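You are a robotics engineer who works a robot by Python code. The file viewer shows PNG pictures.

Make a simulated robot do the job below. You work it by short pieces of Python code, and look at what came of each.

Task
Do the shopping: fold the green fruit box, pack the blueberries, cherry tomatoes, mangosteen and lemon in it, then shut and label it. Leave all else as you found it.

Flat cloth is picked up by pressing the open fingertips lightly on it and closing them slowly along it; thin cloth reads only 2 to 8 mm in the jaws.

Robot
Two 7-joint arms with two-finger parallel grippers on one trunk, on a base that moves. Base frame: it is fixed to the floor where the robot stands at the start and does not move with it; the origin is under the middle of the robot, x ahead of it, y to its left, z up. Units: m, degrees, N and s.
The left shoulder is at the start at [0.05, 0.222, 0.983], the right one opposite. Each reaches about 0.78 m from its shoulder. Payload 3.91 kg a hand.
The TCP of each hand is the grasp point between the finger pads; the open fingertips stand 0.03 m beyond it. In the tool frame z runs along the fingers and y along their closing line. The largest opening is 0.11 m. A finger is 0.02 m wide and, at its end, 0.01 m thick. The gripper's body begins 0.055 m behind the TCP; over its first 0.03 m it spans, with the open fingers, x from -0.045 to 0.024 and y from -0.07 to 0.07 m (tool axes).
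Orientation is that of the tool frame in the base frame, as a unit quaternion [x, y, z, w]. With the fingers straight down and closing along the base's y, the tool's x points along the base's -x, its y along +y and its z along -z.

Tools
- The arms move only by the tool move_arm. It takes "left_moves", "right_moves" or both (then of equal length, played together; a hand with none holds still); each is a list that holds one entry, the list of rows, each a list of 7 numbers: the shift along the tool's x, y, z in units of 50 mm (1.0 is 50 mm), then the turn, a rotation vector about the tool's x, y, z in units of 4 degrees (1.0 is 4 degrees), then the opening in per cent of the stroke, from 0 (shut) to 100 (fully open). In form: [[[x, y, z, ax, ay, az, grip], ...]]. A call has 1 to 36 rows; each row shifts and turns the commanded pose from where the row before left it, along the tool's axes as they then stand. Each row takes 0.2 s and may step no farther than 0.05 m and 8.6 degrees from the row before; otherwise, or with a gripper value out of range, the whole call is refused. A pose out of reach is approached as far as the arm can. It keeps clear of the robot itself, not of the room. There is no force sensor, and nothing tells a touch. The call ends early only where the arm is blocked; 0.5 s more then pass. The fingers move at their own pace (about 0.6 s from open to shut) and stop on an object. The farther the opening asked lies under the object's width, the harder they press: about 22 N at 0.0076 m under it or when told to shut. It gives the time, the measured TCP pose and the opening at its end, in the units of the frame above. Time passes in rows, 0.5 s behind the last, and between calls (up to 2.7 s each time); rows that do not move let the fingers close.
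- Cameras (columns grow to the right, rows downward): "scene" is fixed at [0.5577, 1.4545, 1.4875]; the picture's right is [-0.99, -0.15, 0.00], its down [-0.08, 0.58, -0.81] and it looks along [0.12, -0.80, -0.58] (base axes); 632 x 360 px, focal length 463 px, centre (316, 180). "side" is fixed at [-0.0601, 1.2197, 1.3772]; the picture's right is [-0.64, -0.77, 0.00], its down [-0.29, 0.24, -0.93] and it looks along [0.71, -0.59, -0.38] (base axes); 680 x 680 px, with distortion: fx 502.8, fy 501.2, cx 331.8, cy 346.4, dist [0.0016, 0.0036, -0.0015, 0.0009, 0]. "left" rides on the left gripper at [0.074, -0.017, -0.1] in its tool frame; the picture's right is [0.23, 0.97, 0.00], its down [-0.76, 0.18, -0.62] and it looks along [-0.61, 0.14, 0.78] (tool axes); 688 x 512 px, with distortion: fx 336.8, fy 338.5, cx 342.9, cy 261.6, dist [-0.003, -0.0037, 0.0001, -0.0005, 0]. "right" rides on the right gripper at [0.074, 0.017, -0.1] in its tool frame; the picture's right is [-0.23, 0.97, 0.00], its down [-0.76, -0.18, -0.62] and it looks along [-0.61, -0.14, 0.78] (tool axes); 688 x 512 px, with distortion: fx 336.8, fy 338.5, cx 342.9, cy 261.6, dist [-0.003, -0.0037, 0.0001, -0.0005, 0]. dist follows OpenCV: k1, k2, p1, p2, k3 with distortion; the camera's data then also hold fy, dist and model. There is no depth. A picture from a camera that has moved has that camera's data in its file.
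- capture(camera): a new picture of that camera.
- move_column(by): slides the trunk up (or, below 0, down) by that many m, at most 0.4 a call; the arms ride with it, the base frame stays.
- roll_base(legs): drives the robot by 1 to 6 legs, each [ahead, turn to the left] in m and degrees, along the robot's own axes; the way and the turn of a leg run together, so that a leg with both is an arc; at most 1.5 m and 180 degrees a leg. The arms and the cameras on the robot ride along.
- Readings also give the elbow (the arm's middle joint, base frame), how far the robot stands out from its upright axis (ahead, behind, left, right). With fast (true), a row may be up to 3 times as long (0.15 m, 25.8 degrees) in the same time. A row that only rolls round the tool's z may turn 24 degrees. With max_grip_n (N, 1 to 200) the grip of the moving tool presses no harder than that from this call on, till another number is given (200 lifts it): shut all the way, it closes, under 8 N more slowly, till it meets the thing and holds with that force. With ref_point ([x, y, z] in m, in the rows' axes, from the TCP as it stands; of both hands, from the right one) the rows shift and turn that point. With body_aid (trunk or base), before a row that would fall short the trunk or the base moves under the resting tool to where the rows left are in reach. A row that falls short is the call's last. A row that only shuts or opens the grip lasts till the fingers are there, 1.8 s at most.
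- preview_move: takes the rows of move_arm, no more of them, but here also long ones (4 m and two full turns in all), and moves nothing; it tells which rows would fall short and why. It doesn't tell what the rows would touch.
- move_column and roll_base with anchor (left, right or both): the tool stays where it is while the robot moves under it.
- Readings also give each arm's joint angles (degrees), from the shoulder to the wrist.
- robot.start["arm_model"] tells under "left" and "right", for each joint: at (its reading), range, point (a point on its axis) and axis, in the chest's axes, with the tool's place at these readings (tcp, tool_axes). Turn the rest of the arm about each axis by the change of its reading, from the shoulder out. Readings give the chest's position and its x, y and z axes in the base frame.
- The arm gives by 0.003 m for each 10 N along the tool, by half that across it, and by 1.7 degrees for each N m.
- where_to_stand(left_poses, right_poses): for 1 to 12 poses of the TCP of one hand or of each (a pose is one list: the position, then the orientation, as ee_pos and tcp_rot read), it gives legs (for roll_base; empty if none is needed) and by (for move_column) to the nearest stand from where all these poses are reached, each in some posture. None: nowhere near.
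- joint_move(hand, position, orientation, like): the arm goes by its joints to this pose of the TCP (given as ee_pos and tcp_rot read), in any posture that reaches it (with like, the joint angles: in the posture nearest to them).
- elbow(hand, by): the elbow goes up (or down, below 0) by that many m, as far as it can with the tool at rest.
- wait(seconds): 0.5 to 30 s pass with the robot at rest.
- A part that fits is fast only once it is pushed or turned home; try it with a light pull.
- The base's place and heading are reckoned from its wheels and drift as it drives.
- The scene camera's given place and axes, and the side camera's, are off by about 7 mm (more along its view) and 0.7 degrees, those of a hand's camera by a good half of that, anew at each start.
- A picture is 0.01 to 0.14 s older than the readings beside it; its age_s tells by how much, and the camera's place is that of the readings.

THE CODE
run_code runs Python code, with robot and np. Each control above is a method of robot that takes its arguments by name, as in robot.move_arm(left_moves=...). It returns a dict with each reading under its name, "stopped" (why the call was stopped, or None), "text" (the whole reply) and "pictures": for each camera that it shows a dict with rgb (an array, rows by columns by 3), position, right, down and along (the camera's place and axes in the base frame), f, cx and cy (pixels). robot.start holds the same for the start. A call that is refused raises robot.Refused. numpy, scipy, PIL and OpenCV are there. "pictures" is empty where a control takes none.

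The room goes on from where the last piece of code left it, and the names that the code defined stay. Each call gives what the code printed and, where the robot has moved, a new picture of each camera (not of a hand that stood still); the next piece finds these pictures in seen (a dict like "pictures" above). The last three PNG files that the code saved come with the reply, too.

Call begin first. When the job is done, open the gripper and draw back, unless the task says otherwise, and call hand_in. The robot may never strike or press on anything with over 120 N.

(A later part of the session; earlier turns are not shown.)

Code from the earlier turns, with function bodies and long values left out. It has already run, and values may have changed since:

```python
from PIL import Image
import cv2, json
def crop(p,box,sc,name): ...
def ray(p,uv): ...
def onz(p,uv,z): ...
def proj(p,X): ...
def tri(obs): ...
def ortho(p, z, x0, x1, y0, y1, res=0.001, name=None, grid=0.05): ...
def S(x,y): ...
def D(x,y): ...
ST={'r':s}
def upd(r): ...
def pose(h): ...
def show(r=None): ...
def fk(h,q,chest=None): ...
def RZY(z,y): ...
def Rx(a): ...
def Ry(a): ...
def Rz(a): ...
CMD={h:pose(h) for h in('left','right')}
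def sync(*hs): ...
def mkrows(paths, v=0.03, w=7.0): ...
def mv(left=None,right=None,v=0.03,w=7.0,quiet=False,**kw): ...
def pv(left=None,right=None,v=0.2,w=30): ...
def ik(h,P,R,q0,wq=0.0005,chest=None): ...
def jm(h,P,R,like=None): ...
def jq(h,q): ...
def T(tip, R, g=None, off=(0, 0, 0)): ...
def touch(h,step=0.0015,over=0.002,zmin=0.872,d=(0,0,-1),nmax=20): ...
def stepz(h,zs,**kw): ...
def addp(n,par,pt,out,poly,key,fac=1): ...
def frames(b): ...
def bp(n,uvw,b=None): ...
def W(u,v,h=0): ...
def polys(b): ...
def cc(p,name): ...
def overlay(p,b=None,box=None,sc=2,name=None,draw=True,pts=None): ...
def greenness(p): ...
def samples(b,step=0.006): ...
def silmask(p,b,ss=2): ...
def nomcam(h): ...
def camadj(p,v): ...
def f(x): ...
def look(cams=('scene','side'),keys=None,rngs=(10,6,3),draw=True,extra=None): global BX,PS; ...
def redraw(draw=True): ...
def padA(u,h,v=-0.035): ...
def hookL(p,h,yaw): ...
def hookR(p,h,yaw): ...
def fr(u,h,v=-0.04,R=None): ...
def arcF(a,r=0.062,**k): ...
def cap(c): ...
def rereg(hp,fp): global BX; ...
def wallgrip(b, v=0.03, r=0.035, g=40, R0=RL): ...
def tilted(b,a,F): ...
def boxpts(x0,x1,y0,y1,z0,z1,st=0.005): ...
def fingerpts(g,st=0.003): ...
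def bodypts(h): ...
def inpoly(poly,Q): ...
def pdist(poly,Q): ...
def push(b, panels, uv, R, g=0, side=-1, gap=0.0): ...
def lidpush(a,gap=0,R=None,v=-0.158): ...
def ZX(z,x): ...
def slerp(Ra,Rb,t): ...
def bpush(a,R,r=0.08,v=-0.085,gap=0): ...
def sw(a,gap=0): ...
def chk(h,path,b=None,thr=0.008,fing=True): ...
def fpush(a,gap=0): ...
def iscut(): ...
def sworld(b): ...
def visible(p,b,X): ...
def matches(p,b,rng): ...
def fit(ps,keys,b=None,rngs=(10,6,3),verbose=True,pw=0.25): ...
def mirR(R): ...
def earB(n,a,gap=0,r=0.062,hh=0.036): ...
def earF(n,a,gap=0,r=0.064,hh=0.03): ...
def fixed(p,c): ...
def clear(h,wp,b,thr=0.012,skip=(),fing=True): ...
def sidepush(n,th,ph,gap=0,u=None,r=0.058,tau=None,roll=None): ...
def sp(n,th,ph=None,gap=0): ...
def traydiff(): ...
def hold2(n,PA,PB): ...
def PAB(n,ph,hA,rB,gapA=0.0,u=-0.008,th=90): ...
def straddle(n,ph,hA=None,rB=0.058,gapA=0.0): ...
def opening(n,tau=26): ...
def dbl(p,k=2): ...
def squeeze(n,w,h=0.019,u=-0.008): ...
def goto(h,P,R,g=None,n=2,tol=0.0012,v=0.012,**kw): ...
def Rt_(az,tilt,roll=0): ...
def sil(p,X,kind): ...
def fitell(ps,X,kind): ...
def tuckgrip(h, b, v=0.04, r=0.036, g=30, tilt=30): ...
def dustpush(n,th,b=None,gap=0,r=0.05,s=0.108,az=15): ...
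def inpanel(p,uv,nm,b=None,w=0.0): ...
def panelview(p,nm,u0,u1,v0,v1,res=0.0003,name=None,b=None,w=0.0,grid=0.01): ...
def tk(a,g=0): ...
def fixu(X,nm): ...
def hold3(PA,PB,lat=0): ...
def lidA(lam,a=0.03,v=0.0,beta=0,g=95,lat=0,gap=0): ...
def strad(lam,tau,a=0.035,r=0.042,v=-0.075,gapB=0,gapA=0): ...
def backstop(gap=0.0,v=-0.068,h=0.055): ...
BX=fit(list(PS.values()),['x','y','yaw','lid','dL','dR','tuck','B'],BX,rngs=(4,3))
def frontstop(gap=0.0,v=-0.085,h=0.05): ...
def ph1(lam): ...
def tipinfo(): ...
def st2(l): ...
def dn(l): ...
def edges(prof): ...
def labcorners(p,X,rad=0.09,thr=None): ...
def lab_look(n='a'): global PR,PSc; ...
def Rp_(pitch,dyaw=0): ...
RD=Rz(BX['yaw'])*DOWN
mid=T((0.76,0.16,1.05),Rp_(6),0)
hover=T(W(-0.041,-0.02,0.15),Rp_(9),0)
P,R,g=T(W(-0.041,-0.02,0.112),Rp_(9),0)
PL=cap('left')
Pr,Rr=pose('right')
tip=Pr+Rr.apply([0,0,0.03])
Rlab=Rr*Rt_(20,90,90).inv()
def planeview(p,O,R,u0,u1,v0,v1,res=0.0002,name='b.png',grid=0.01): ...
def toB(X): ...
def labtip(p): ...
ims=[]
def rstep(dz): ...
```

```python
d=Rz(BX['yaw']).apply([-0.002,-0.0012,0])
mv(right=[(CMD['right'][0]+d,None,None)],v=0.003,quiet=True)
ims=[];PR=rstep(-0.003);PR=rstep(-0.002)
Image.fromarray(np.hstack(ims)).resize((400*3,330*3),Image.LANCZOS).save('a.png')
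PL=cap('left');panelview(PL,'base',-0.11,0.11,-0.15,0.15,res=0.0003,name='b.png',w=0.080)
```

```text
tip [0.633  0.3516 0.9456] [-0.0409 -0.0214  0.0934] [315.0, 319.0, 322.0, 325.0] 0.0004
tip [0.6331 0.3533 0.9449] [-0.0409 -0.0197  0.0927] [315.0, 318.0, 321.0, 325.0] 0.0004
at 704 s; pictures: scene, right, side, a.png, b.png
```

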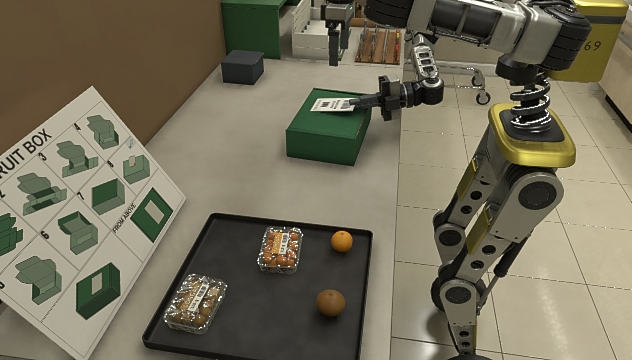

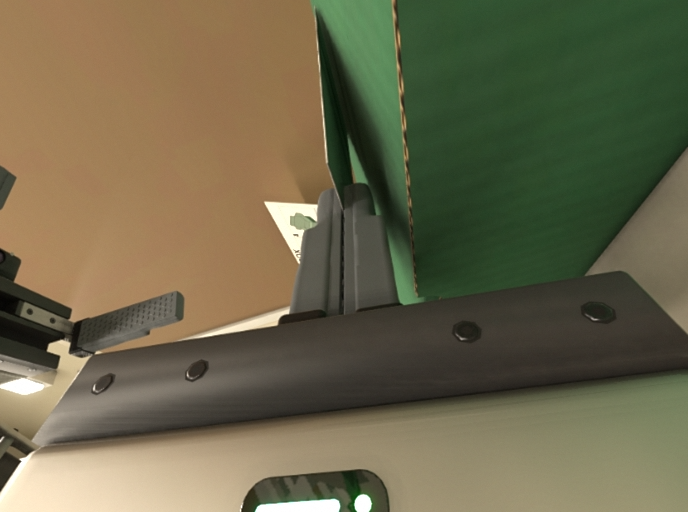

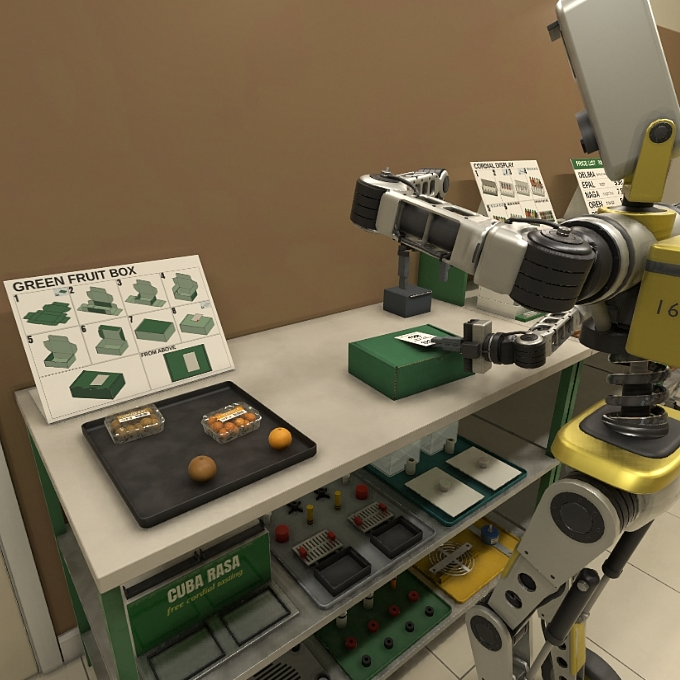

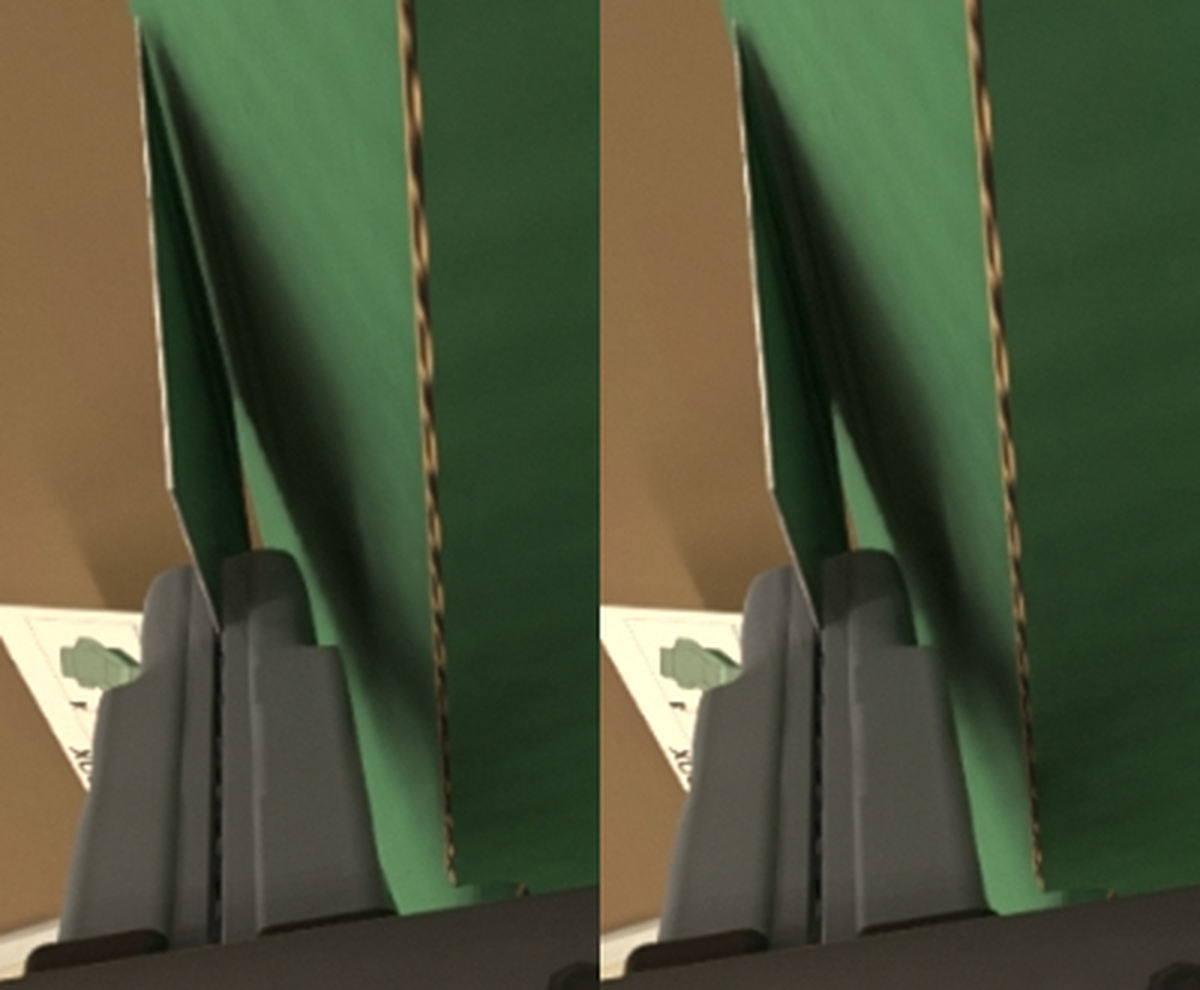

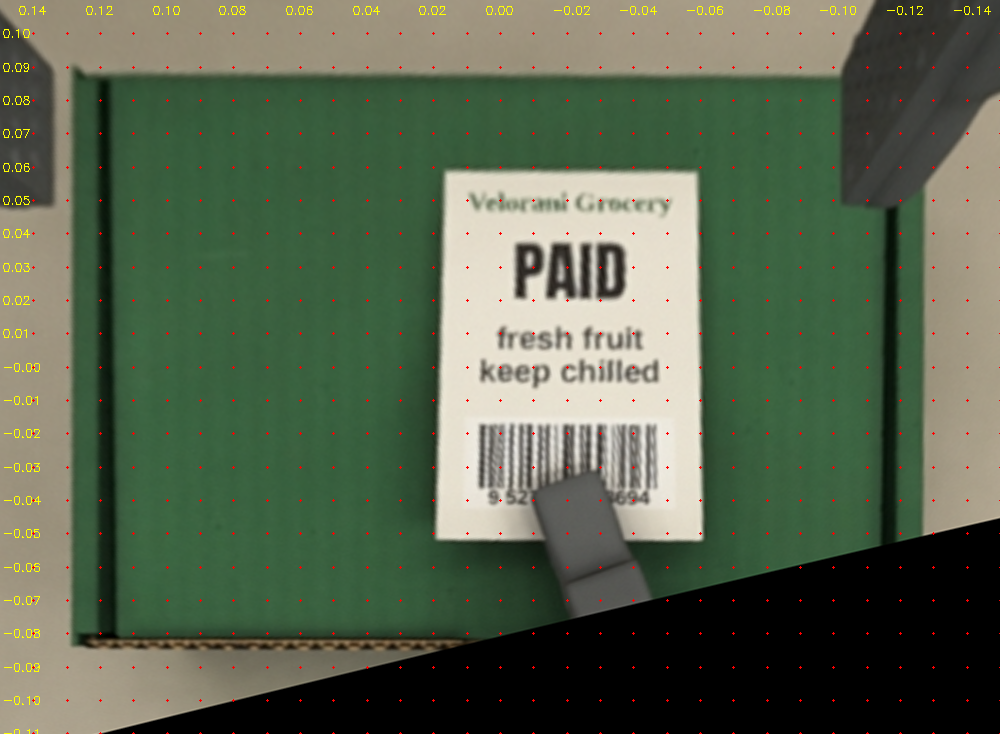

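```python
Pp=W(0.053,-0.021,0)
mv(left=[((Pp[0],Pp[1],1.03),RD,35)],v=0.02)
goto('left',(Pp[0],Pp[1],0.975),RD,35,v=0.01)
stepz('left',[0.969,0.966],v=0.003)
PR=cap('right');crop(PR,(200,0,470,330),3,'a.png')
```

```text
left pos [0.7255 0.3449 1.0284] err mm [-1.1  1.4 -1.6] deg [-0.  -0.3  0. ] w 0.0381 J [92.9, -2.0, -95.6, 56.8, 95.3, -86.7, 51.7]
left [0.7261 0.3444 0.9751] [-0.5  0.9  0.1] 0.0381
0.969 [0.726  0.3446 0.9692] [-0.6  1.1  0.2] 0.0381
0.966 [0.7258 0.3446 0.9661] [-0.8  1.1  0.1] 0.0381
at 709 s; pictures: scene, left, side, a.png
```

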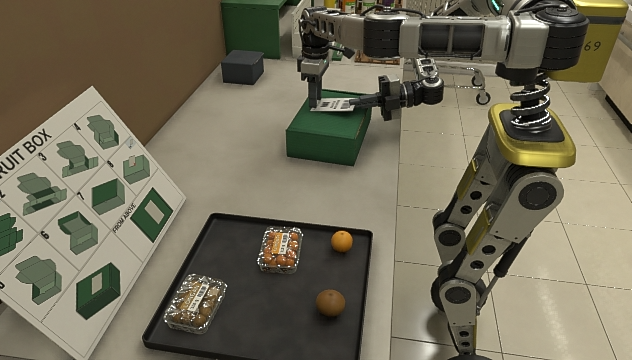

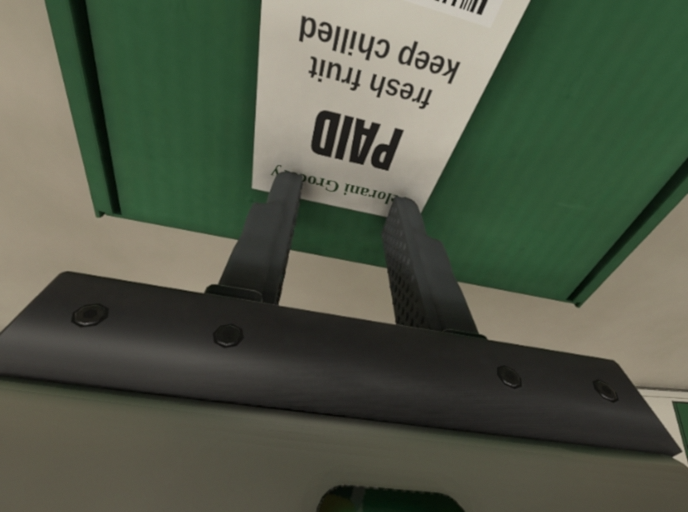

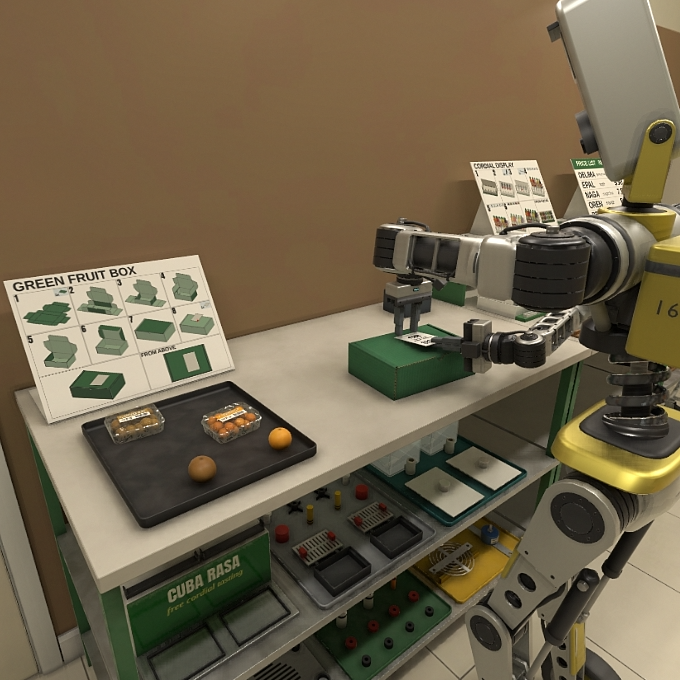

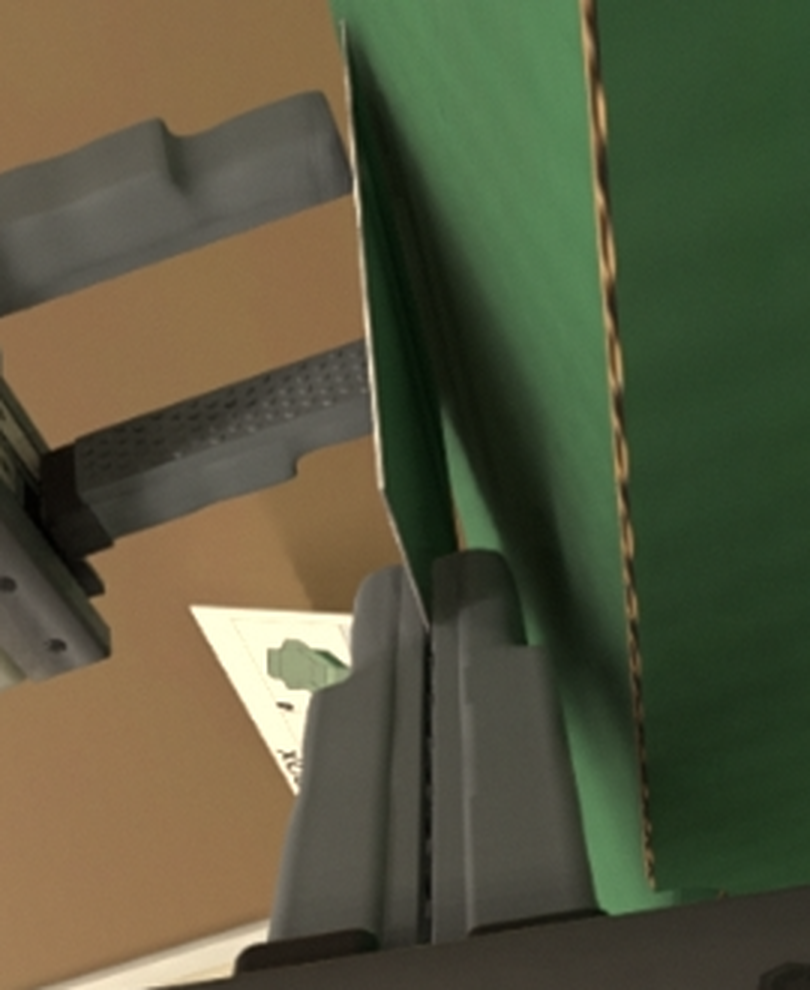

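```python
stepz('left',[0.964,0.9625,0.961],v=0.002)
PR=cap('right');crop(PR,(200,0,470,330),3,'a.png');print(labtip(PR),pose('right')[0])
```

```text
0.964 [0.7267 0.3433 0.9643] [ 0.1 -0.2  0.3] 0.0381
0.9625 [0.7257 0.344  0.9633] [-0.9  0.5  0.8] 0.0381
0.961 [0.7257 0.344  0.9631] [-0.9  0.5  2.1] 0.0381
[315.0, 318.0, 321.0, 325.0] [0.6044 0.3457 0.9493]
at 711 s; pictures: scene, left, side, a.png
```

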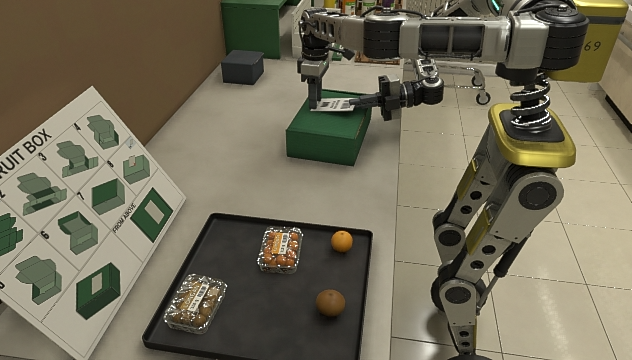

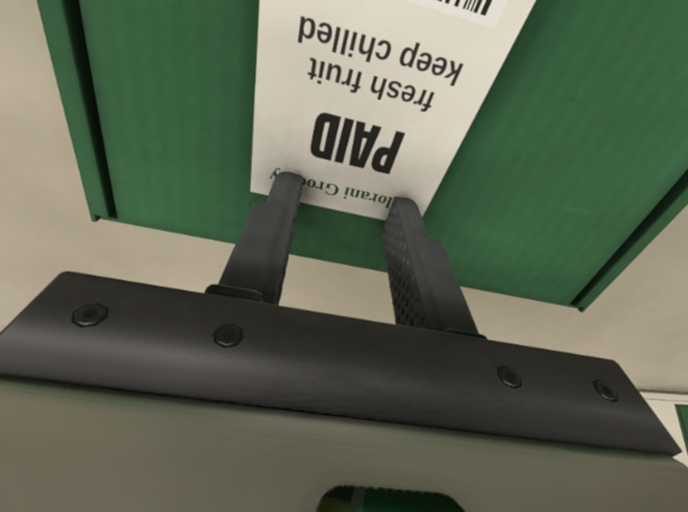

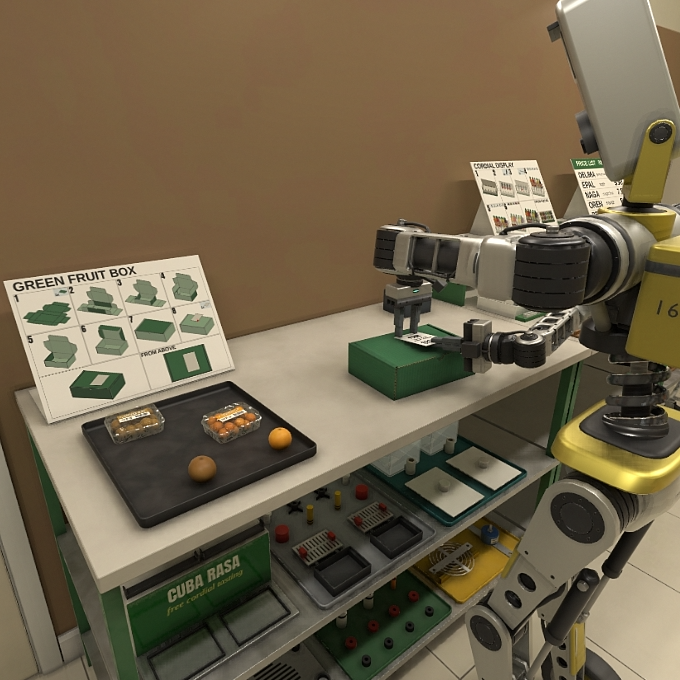

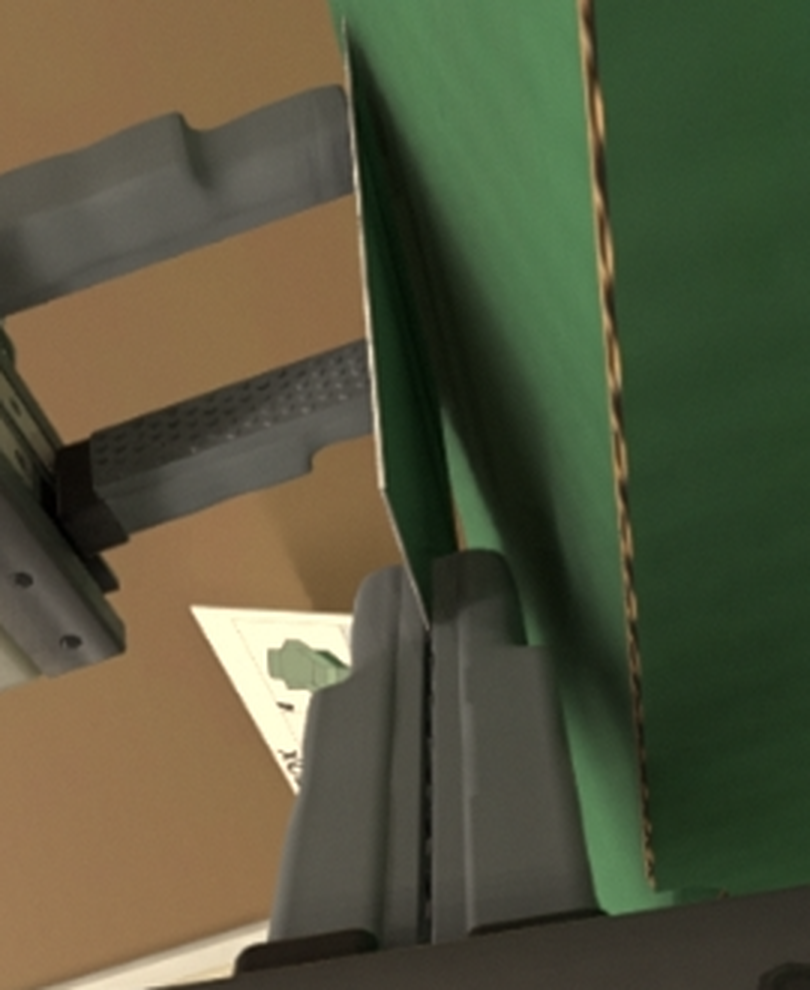

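```python
p=CMD['right'][0].copy()
mv(right=[(p+np.array([0,0,0.0015]),None,6)],v=0.002)
back=-(Rz(BX['yaw'])*Ry(6)).apply([1,0,0])
mv(right=[(CMD['right'][0]+0.010*back,None,6)],v=0.002)
PR=cap('right');crop(PR,(200,0,470,330),3,'a.png');print(pose('left')[0])
```

```text
right pos [0.6039 0.3466 0.949 ] err mm [ 1.4  0.5 -1.1] deg [-0.2 -0.3 -0.3] w 0.0063 J [44.5, 32.1, -101.8, 120.9, -44.8, -82.6, 9.3]
right pos [0.5943 0.3449 0.9506] err mm [ 1.7 -2.1 -0.6] deg [-0.2 -0.3 -0.3] w 0.0063 J [44.4, 31.9, -103.2, 122.2, -45.5, -84.5, 9.1]
[0.7257 0.344  0.9628]
at 713 s; pictures: scene, right, side, a.png
```

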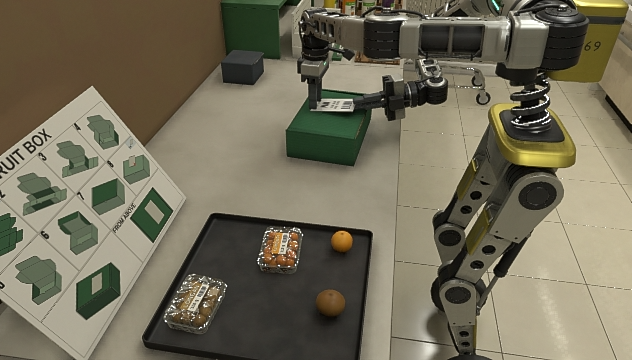

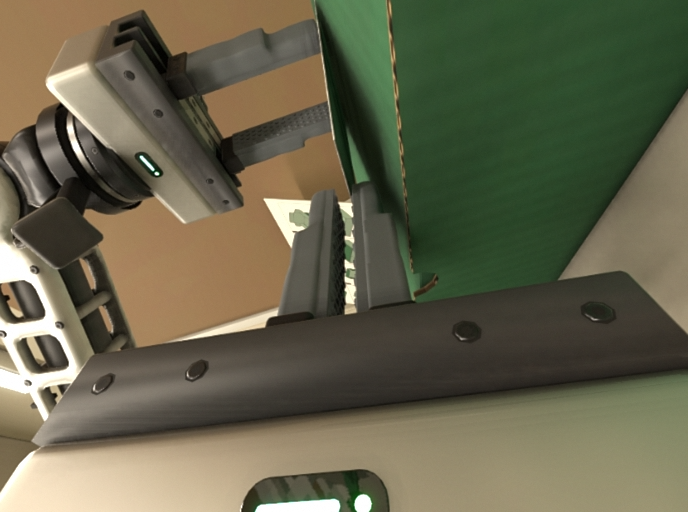

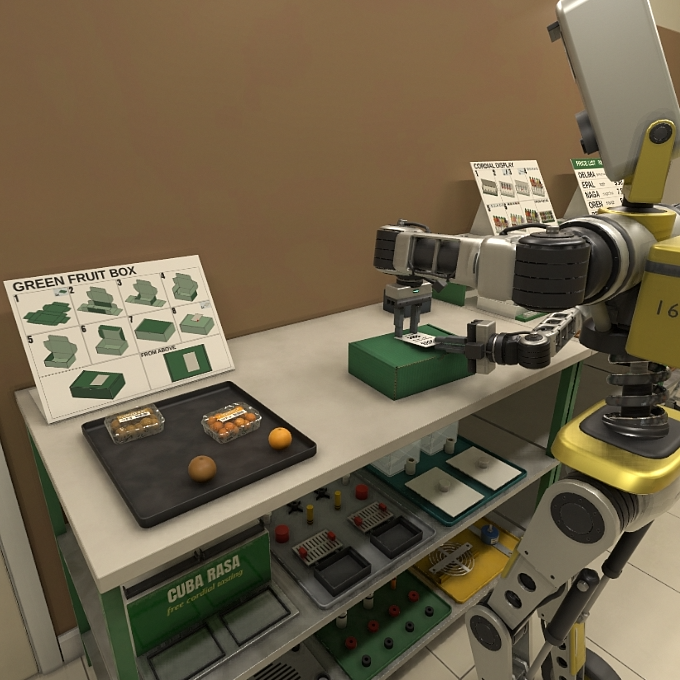

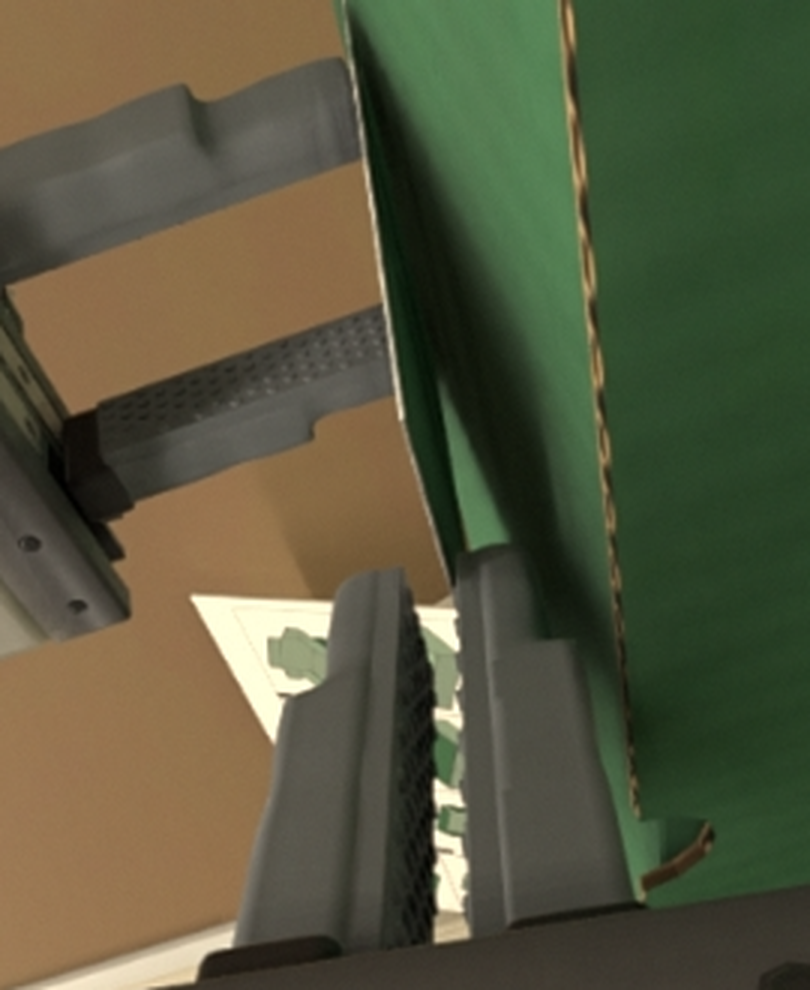

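```python
mv(right=[(CMD['right'][0]+0.016*back,None,6)],v=0.002)
PR=cap('right');crop(PR,(200,0,470,330),3,'a.png');print(pose('left')[0])
PL=cap('left');panelview(PL,'base',-0.11,0.11,-0.15,0.15,res=0.0003,name='b.png',w=0.079)
```

```text
right pos [0.5771 0.3485 0.9522] err mm [ 0.3  0.1 -0.6] deg [-0.2 -0.3 -0.3] w 0.0062 J [42.7, 31.3, -104.0, 124.0, -47.4, -87.0, 7.6]
[0.7264 0.3442 0.9608]
at 715 s; pictures: scene, right, side, a.png, b.png
```

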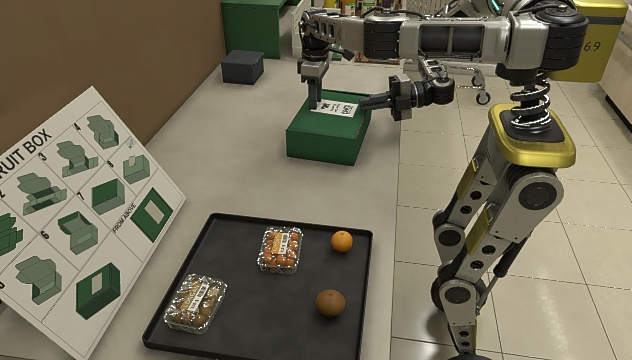

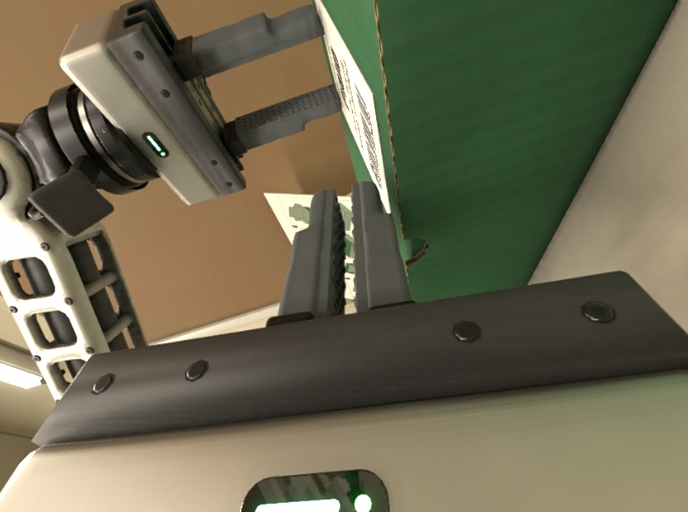

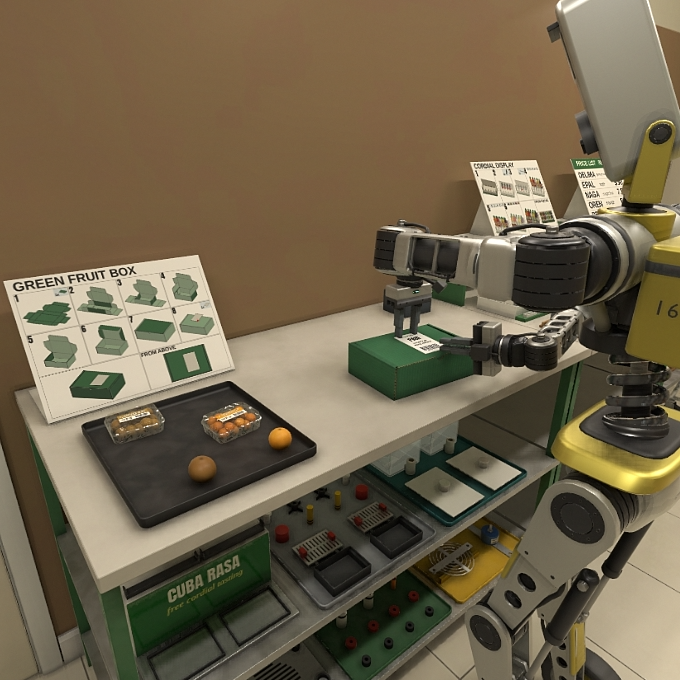

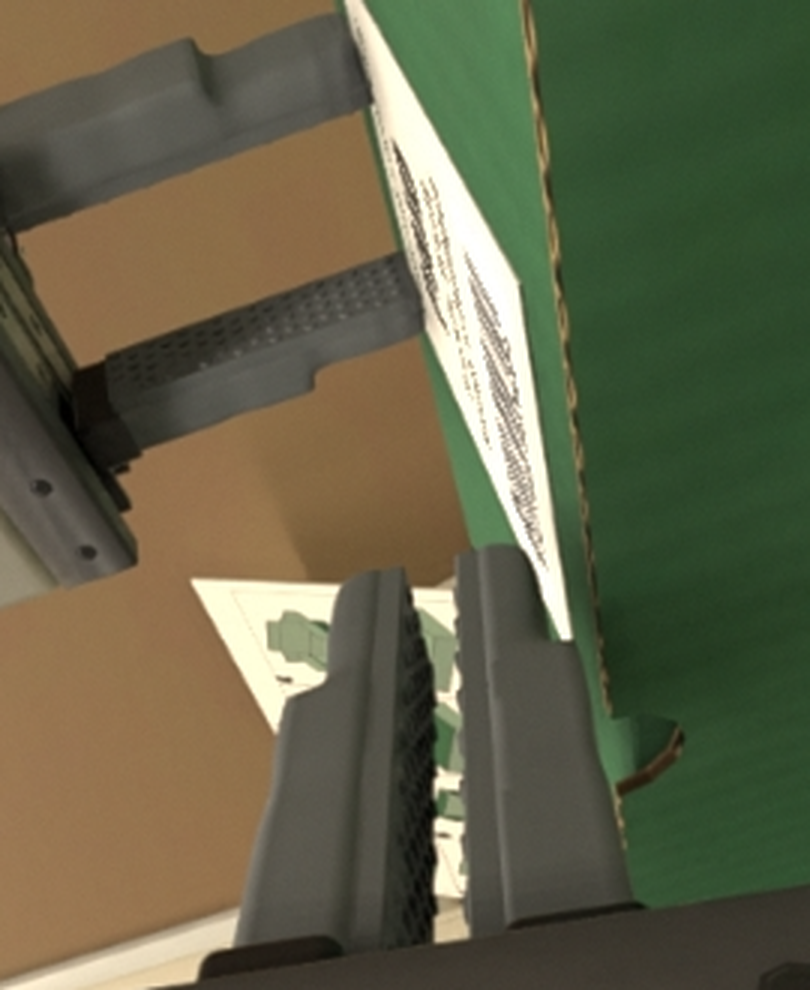

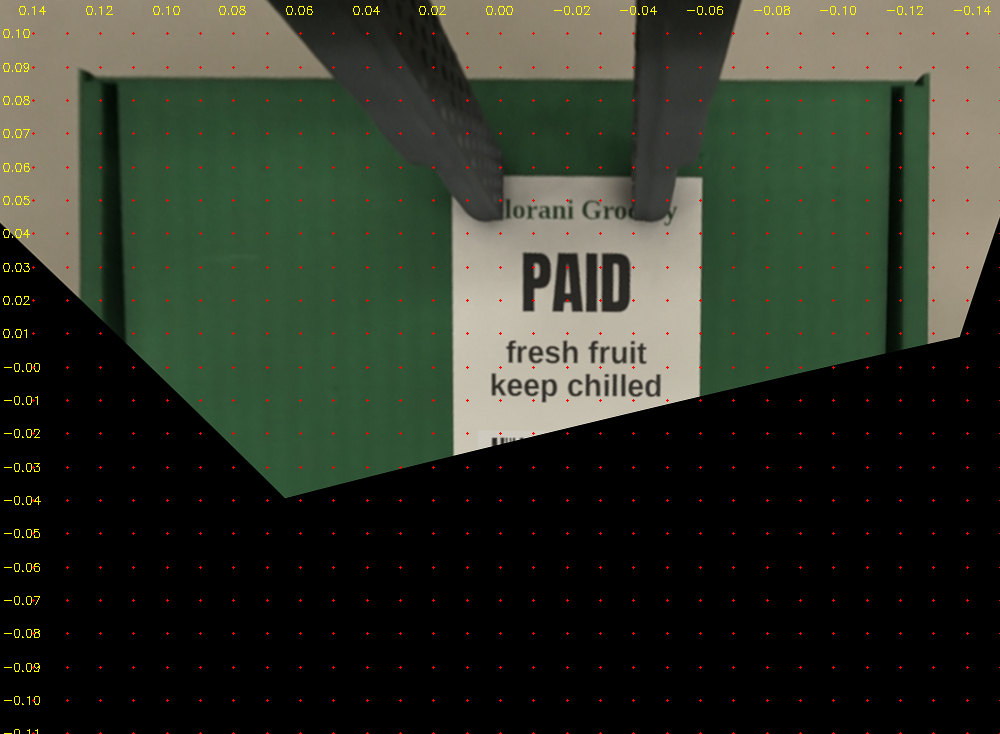

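```python
stepz('left',[0.9595,0.958],v=0.002)
upd(robot.wait(seconds=1.0))
p=CMD['right'][0].copy()
mv(right=[(p+np.array([-0.005,-0.005,0.03]),None,6),(p+np.array([0.0,-0.10,0.06]),None,6),((0.60,0.10,1.03),None,6)],v=0.02)
show()
```

```text
0.9595 [0.7265 0.3442 0.9605] [-0.1  0.7  1. ] 0.0381
0.958 [0.7264 0.3442 0.9604] [-0.2  0.7  2.4] 0.0381
right pos [0.5995 0.1008 1.0314] err mm [-0.5  0.8  1.4] deg [-0.2 -0.4 -0.2] w 0.0062 J [51.0, 92.5, -98.5, 138.5, -57.9, -46.2, 37.8]
t 720.1 stopped None base [0.2081, 0.3772, 1.2] chest [0.2102, 0.3731, 1.2219] out [0.561, 0.293, 0.293, 0.583]
  left [0.7263 0.3442 0.9604] z [ 0.008  0.002 -1.   ] y [0.09  0.996 0.002] w 0.0381 J [86.6, -3.0, -100.4, 54.8, 92.7, -79.5, 51.2] elb [0.5505, 0.5676, 1.2007]
  right [0.5995 0.1008 1.0314] z [ 0.957  0.252 -0.141] y [-0.149  0.012 -0.989] w 0.0062 J [51.0, 92.5, -98.5, 138.5, -57.9, -46.2, 37.8] elb [0.2787, -0.1461, 1.2152]
at 720 s; pictures: scene, right, side
```

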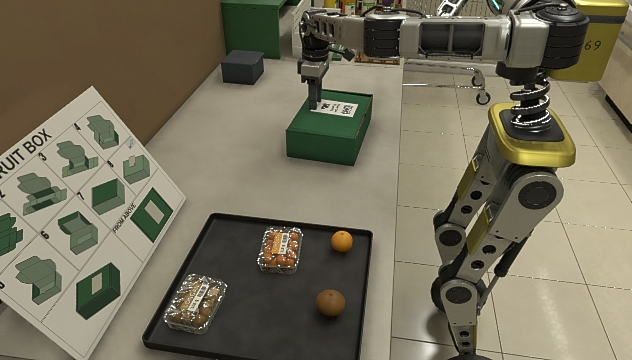

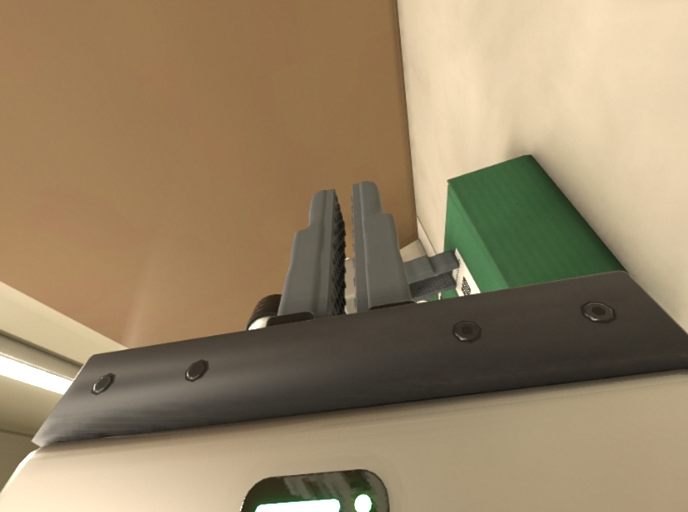

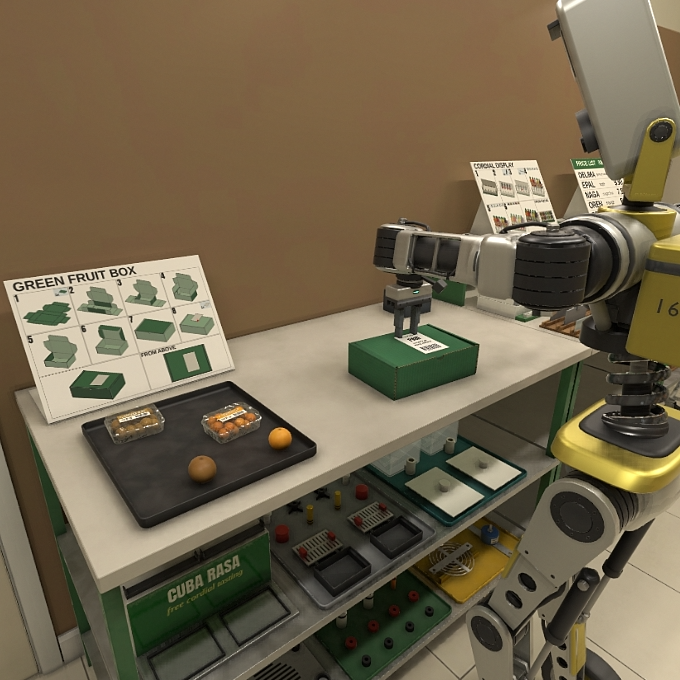

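```python
def press(u,v,g,depth=0.003,hold=0.8):
    zc=0.9606+(u-0.053)*0.036
    P=W(u,v,0)
    c=CMD['left'][0].copy();c[2]=max(c[2],0.970)
    mv(left=[(c,None,None)],v=0.004,quiet=True)
    mv(left=[((P[0],P[1],0.969),RD,g)],v=0.012,quiet=True)
    mv(left=[((P[0],P[1],zc+0.001),RD,g)],v=0.004,quiet=True)
    mv(left=[((P[0],P[1],zc-depth),RD,g)],v=0.002,quiet=True)
    upd(robot.wait(seconds=hold))
    print('u',u,'at',np.round(toB(pose('left')[0]),4),'z',pose('left')[0][2],'over mm',round((pose('left')[0][2]-(zc-depth))*1000,1))
for u in (0.022,0.0,-0.022,-0.043): press(u,-0.023,38)
for u in (-0.043,-0.02,0.0,0.022,0.044): press(u,-0.023,0)
c=CMD['left'][0].copy();c[2]=0.975;mv(left=[(c,None,None)],v=0.004,quiet=True)
mv(left=[((0.70,0.355,1.05),RD,100),((0.645,0.37,1.10),RD,100)],v=0.02)
PL=cap('left');panelview(PL,'base',-0.11,0.11,-0.15,0.15,res=0.0003,name='b.png',w=0.078)
```

```text
u 0.022 at [ 0.0211 -0.0231  0.108 ] z 0.9602 over mm 3.7
u 0.0 at [-0.0005 -0.0218  0.107 ] z 0.9592 over mm 3.5
u -0.022 at [-0.0242 -0.0217  0.1071] z 0.9593 over mm 4.4
u -0.043 at [-0.0433 -0.023   0.1042] z 0.9564 over mm 2.3
u -0.043 at [-0.0426 -0.0229  0.107 ] z 0.9592 over mm 5.1
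u -0.02 at [-0.0217 -0.0212  0.1068] z 0.959 over mm 4.0
u 0.0 at [ 0.     -0.0226  0.1082] z 0.9604 over mm 4.7
u 0.022 at [ 0.0212 -0.0215  0.1075] z 0.9597 over mm 3.2
u 0.044 at [ 0.0428 -0.0226  0.1077] z 0.9599 over mm 2.6
left pos [0.644  0.3699 1.1013] err mm [-1.  -0.1  1.3] deg [-0.1 -0.3  0. ] w 0.1099 J [103.3, 10.8, -92.7, 85.6, 102.8, -90.6, 67.9]
at 763 s; pictures: scene, left, side, b.png
```

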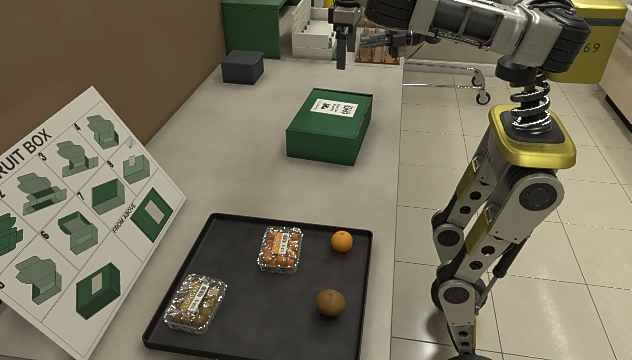

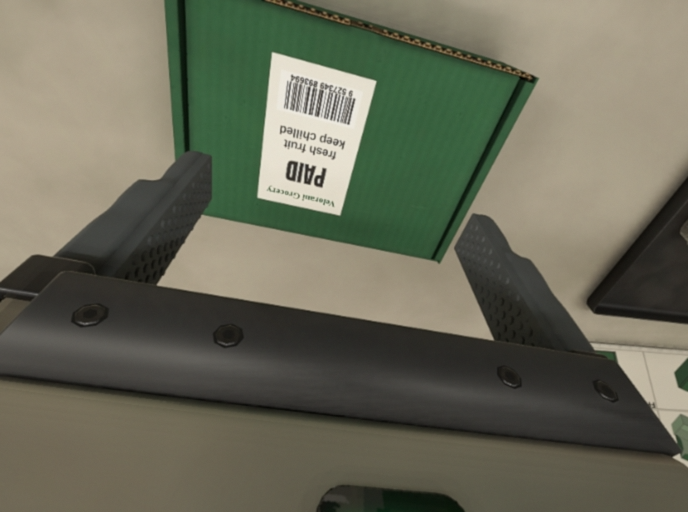

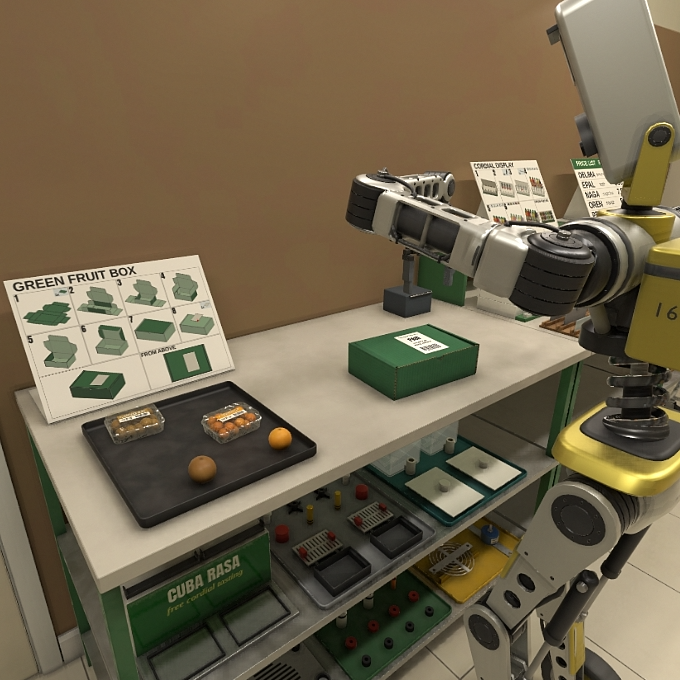

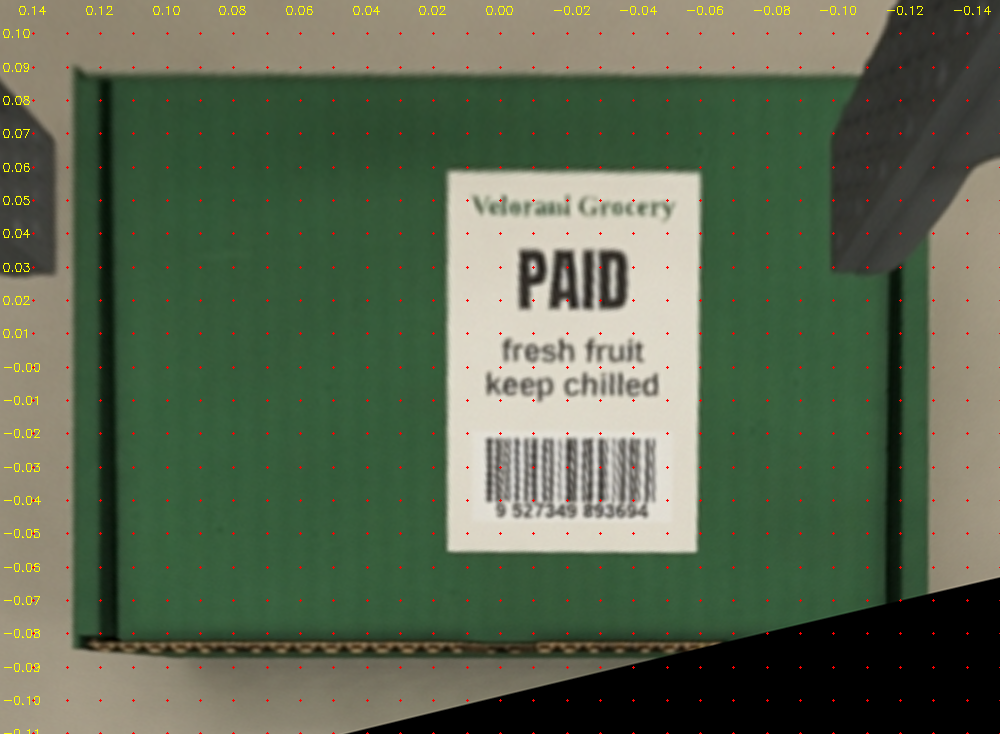

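```python
def labmeas(p,w=0.078):
    im=panelview(p,'base',-0.11,0.11,-0.15,0.15,res=0.0003,w=w,grid=1.0).astype(np.float32)
    def edge(prof,lo,hi,sgn):
        d=np.gradient(cv2.GaussianBlur(prof.reshape(-1,1),(1,5),0).ravel())*sgn;i=lo+np.argmax(d[lo:hi]);a,b,c=d[i-1:i+2];return i+0.5*(a-c)/(a-2*b+c)
    r=im[...,0]
    pr=r[420:430].mean(0);L=edge(pr,400,480,1);Rr=edge(pr,670,740,-1);bl=edge(pr,40,95,-1);br=edge(pr,905,960,1)
    pc_=r[:,455:465].mean(1);pc2=r[:,680:690].mean(1);t=edge(pc2,140,200,1);b=edge(pc2,530,590,-1);bk=edge(pc2,50,110,-1)
    print('label v rel box',round(((bl+br)/2-(L+Rr)/2)*0.3,2),'width',round((Rr-L)*.3,1),'box w',round((br-bl)*.3,1),'from back',round((t-bk)*.3,2),'len',round((b-t)*.3,1),'box v',round(150-(bl+br)/2*.3,1))
labmeas(PL)
P=W(0.0,-0.026,0)
mv(left=[((P[0],P[1],1.02),RD,0),((P[0],P[1],0.97),RD,0)],v=0.02,quiet=True)
stepz('left',[0.962,0.960,0.959,0.958],v=0.003)
P2=W(0.0,-0.018,0)
mv(left=[((P2[0],P2[1],0.958),RD,0)],v=0.002)
c=CMD['left'][0].copy();c[2]=0.975;mv(left=[(c,None,None)],v=0.004,quiet=True)
mv(left=[((0.66,0.355,1.05),RD,100),((0.645,0.37,1.10),RD,100)],v=0.02)
PL=cap('left');labmeas(PL);panelview(PL,'base',-0.11,0.11,-0.15,0.15,res=0.0003,name='b.png',w=0.078)
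```

```text
label v rel box -21.53 width 75.3 box w 256.5 from back 29.35 len 114.0 box v -0.1
0.962 [0.673  0.3431 0.9615] [-0.3 -0.2 -0.5] 0.0002
0.96 [0.6736 0.3439 0.9596] [ 0.3  0.6 -0.4] 0.0002
0.959 [0.674  0.3439 0.9596] [0.7 0.6 0.6] 0.0002
0.958 [0.6741 0.3439 0.9596] [0.8 0.6 1.6] 0.0002
left pos [0.6724 0.3507 0.9583] err mm [-1.7 -0.6  0.3] deg [-0.1  0.1 -0.2] w 0.0002 J [87.9, 4.3, -100.9, 74.2, 91.1, -78.5, 63.2]
left pos [0.6449 0.3713 1.0997] err mm [-0.1  1.3 -0.3] deg [-0.1 -0.3  0. ] w 0.1102 J [102.3, 11.1, -92.6, 86.0, 101.9, -90.5, 68.0]
label v rel box -21.64 width 75.5 box w 257.6 from back 29.35 len 114.6 box v 0.5
at 772 s; pictures: scene, side, b.png
```

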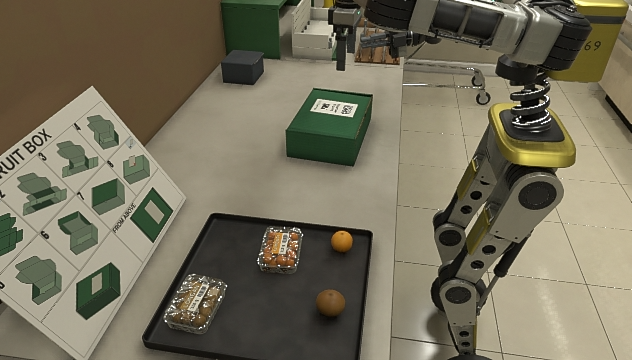

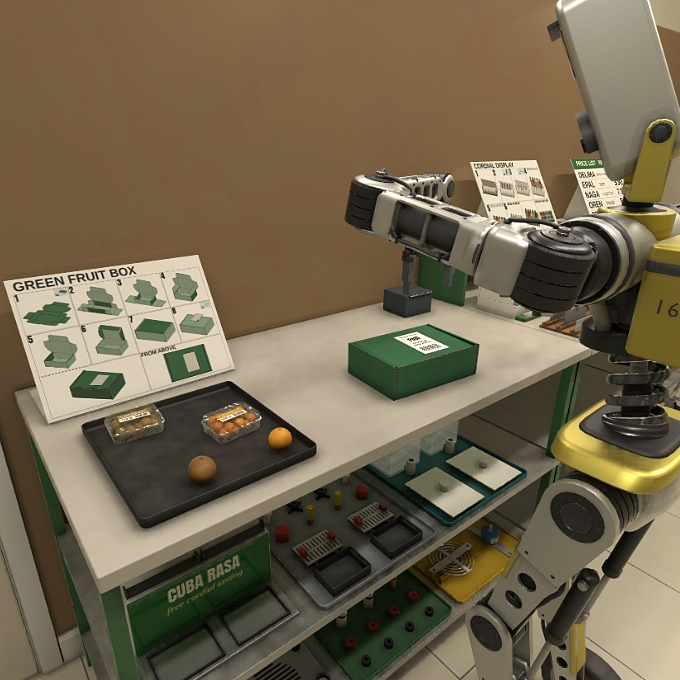

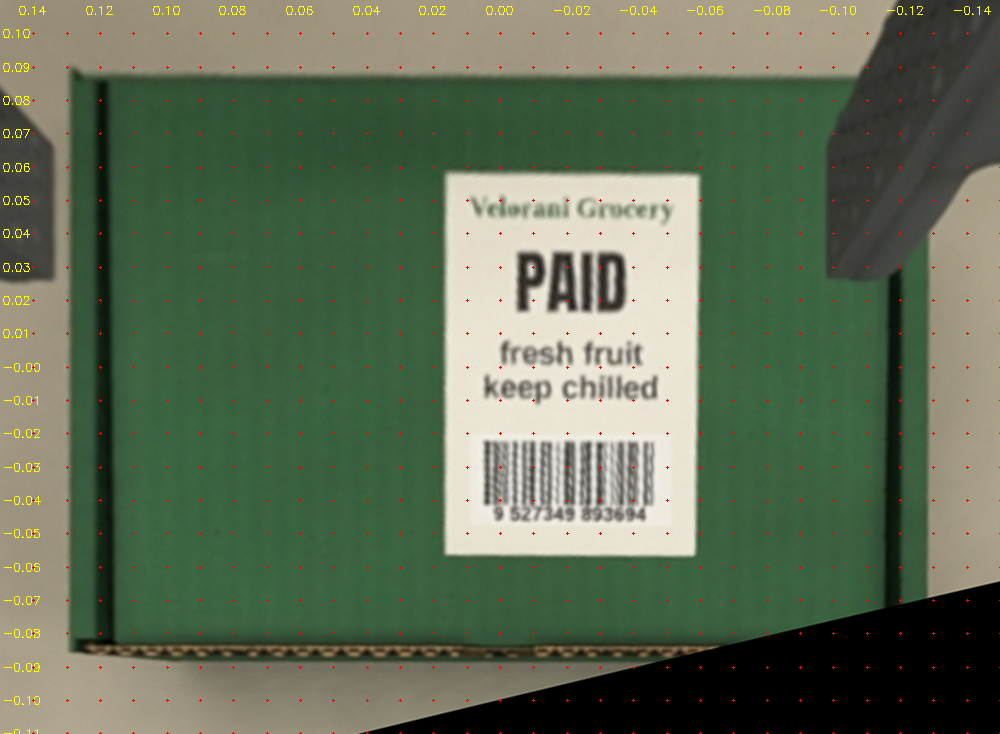

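```python
P=W(0.0,-0.026,0)
mv(left=[((P[0],P[1],1.02),RD,0),((P[0],P[1],0.97),RD,0)],v=0.02,quiet=True)
stepz('left',[0.961,0.958,0.956],v=0.003)
P2=W(0.0,-0.018,0)
mv(left=[((P2[0],P2[1],0.956),RD,0)],v=0.002)
c=CMD['left'][0].copy();c[2]=0.975;mv(left=[(c,None,None)],v=0.004,quiet=True)
mv(left=[((0.66,0.355,1.05),RD,100),((0.645,0.37,1.10),RD,100)],v=0.02)
PL=cap('left');panelview(PL,'base',-0.11,0.11,-0.15,0.15,res=0.0003,name='b.png',w=0.078);labmeas(PL)
```

```text
0.961 [0.6735 0.3426 0.9614] [ 0.2 -0.7  0.4] 0.0
0.958 [0.6734 0.3441 0.9582] [0.1 0.8 0.2] 0.0
0.956 [0.6734 0.3441 0.9581] [0.1 0.8 2.1] 0.0
left pos [0.6744 0.3493 0.9595] err mm [ 0.3 -2.   3.5] deg [-0.4 -0.4 -0.1] w 0.0 J [88.9, 4.3, -101.4, 74.8, 91.9, -78.1, 63.6]
left pos [0.6438 0.3728 1.1013] err mm [-1.2  2.8  1.3] deg [-0.  -0.2  0. ] w 0.1101 J [103.5, 11.2, -92.7, 86.1, 103.1, -90.7, 68.0]
label v rel box -21.61 width 75.5 box w 257.5 from back 29.36 len 114.4 box v 3.8
at 780 s; pictures: scene, side, b.png
```

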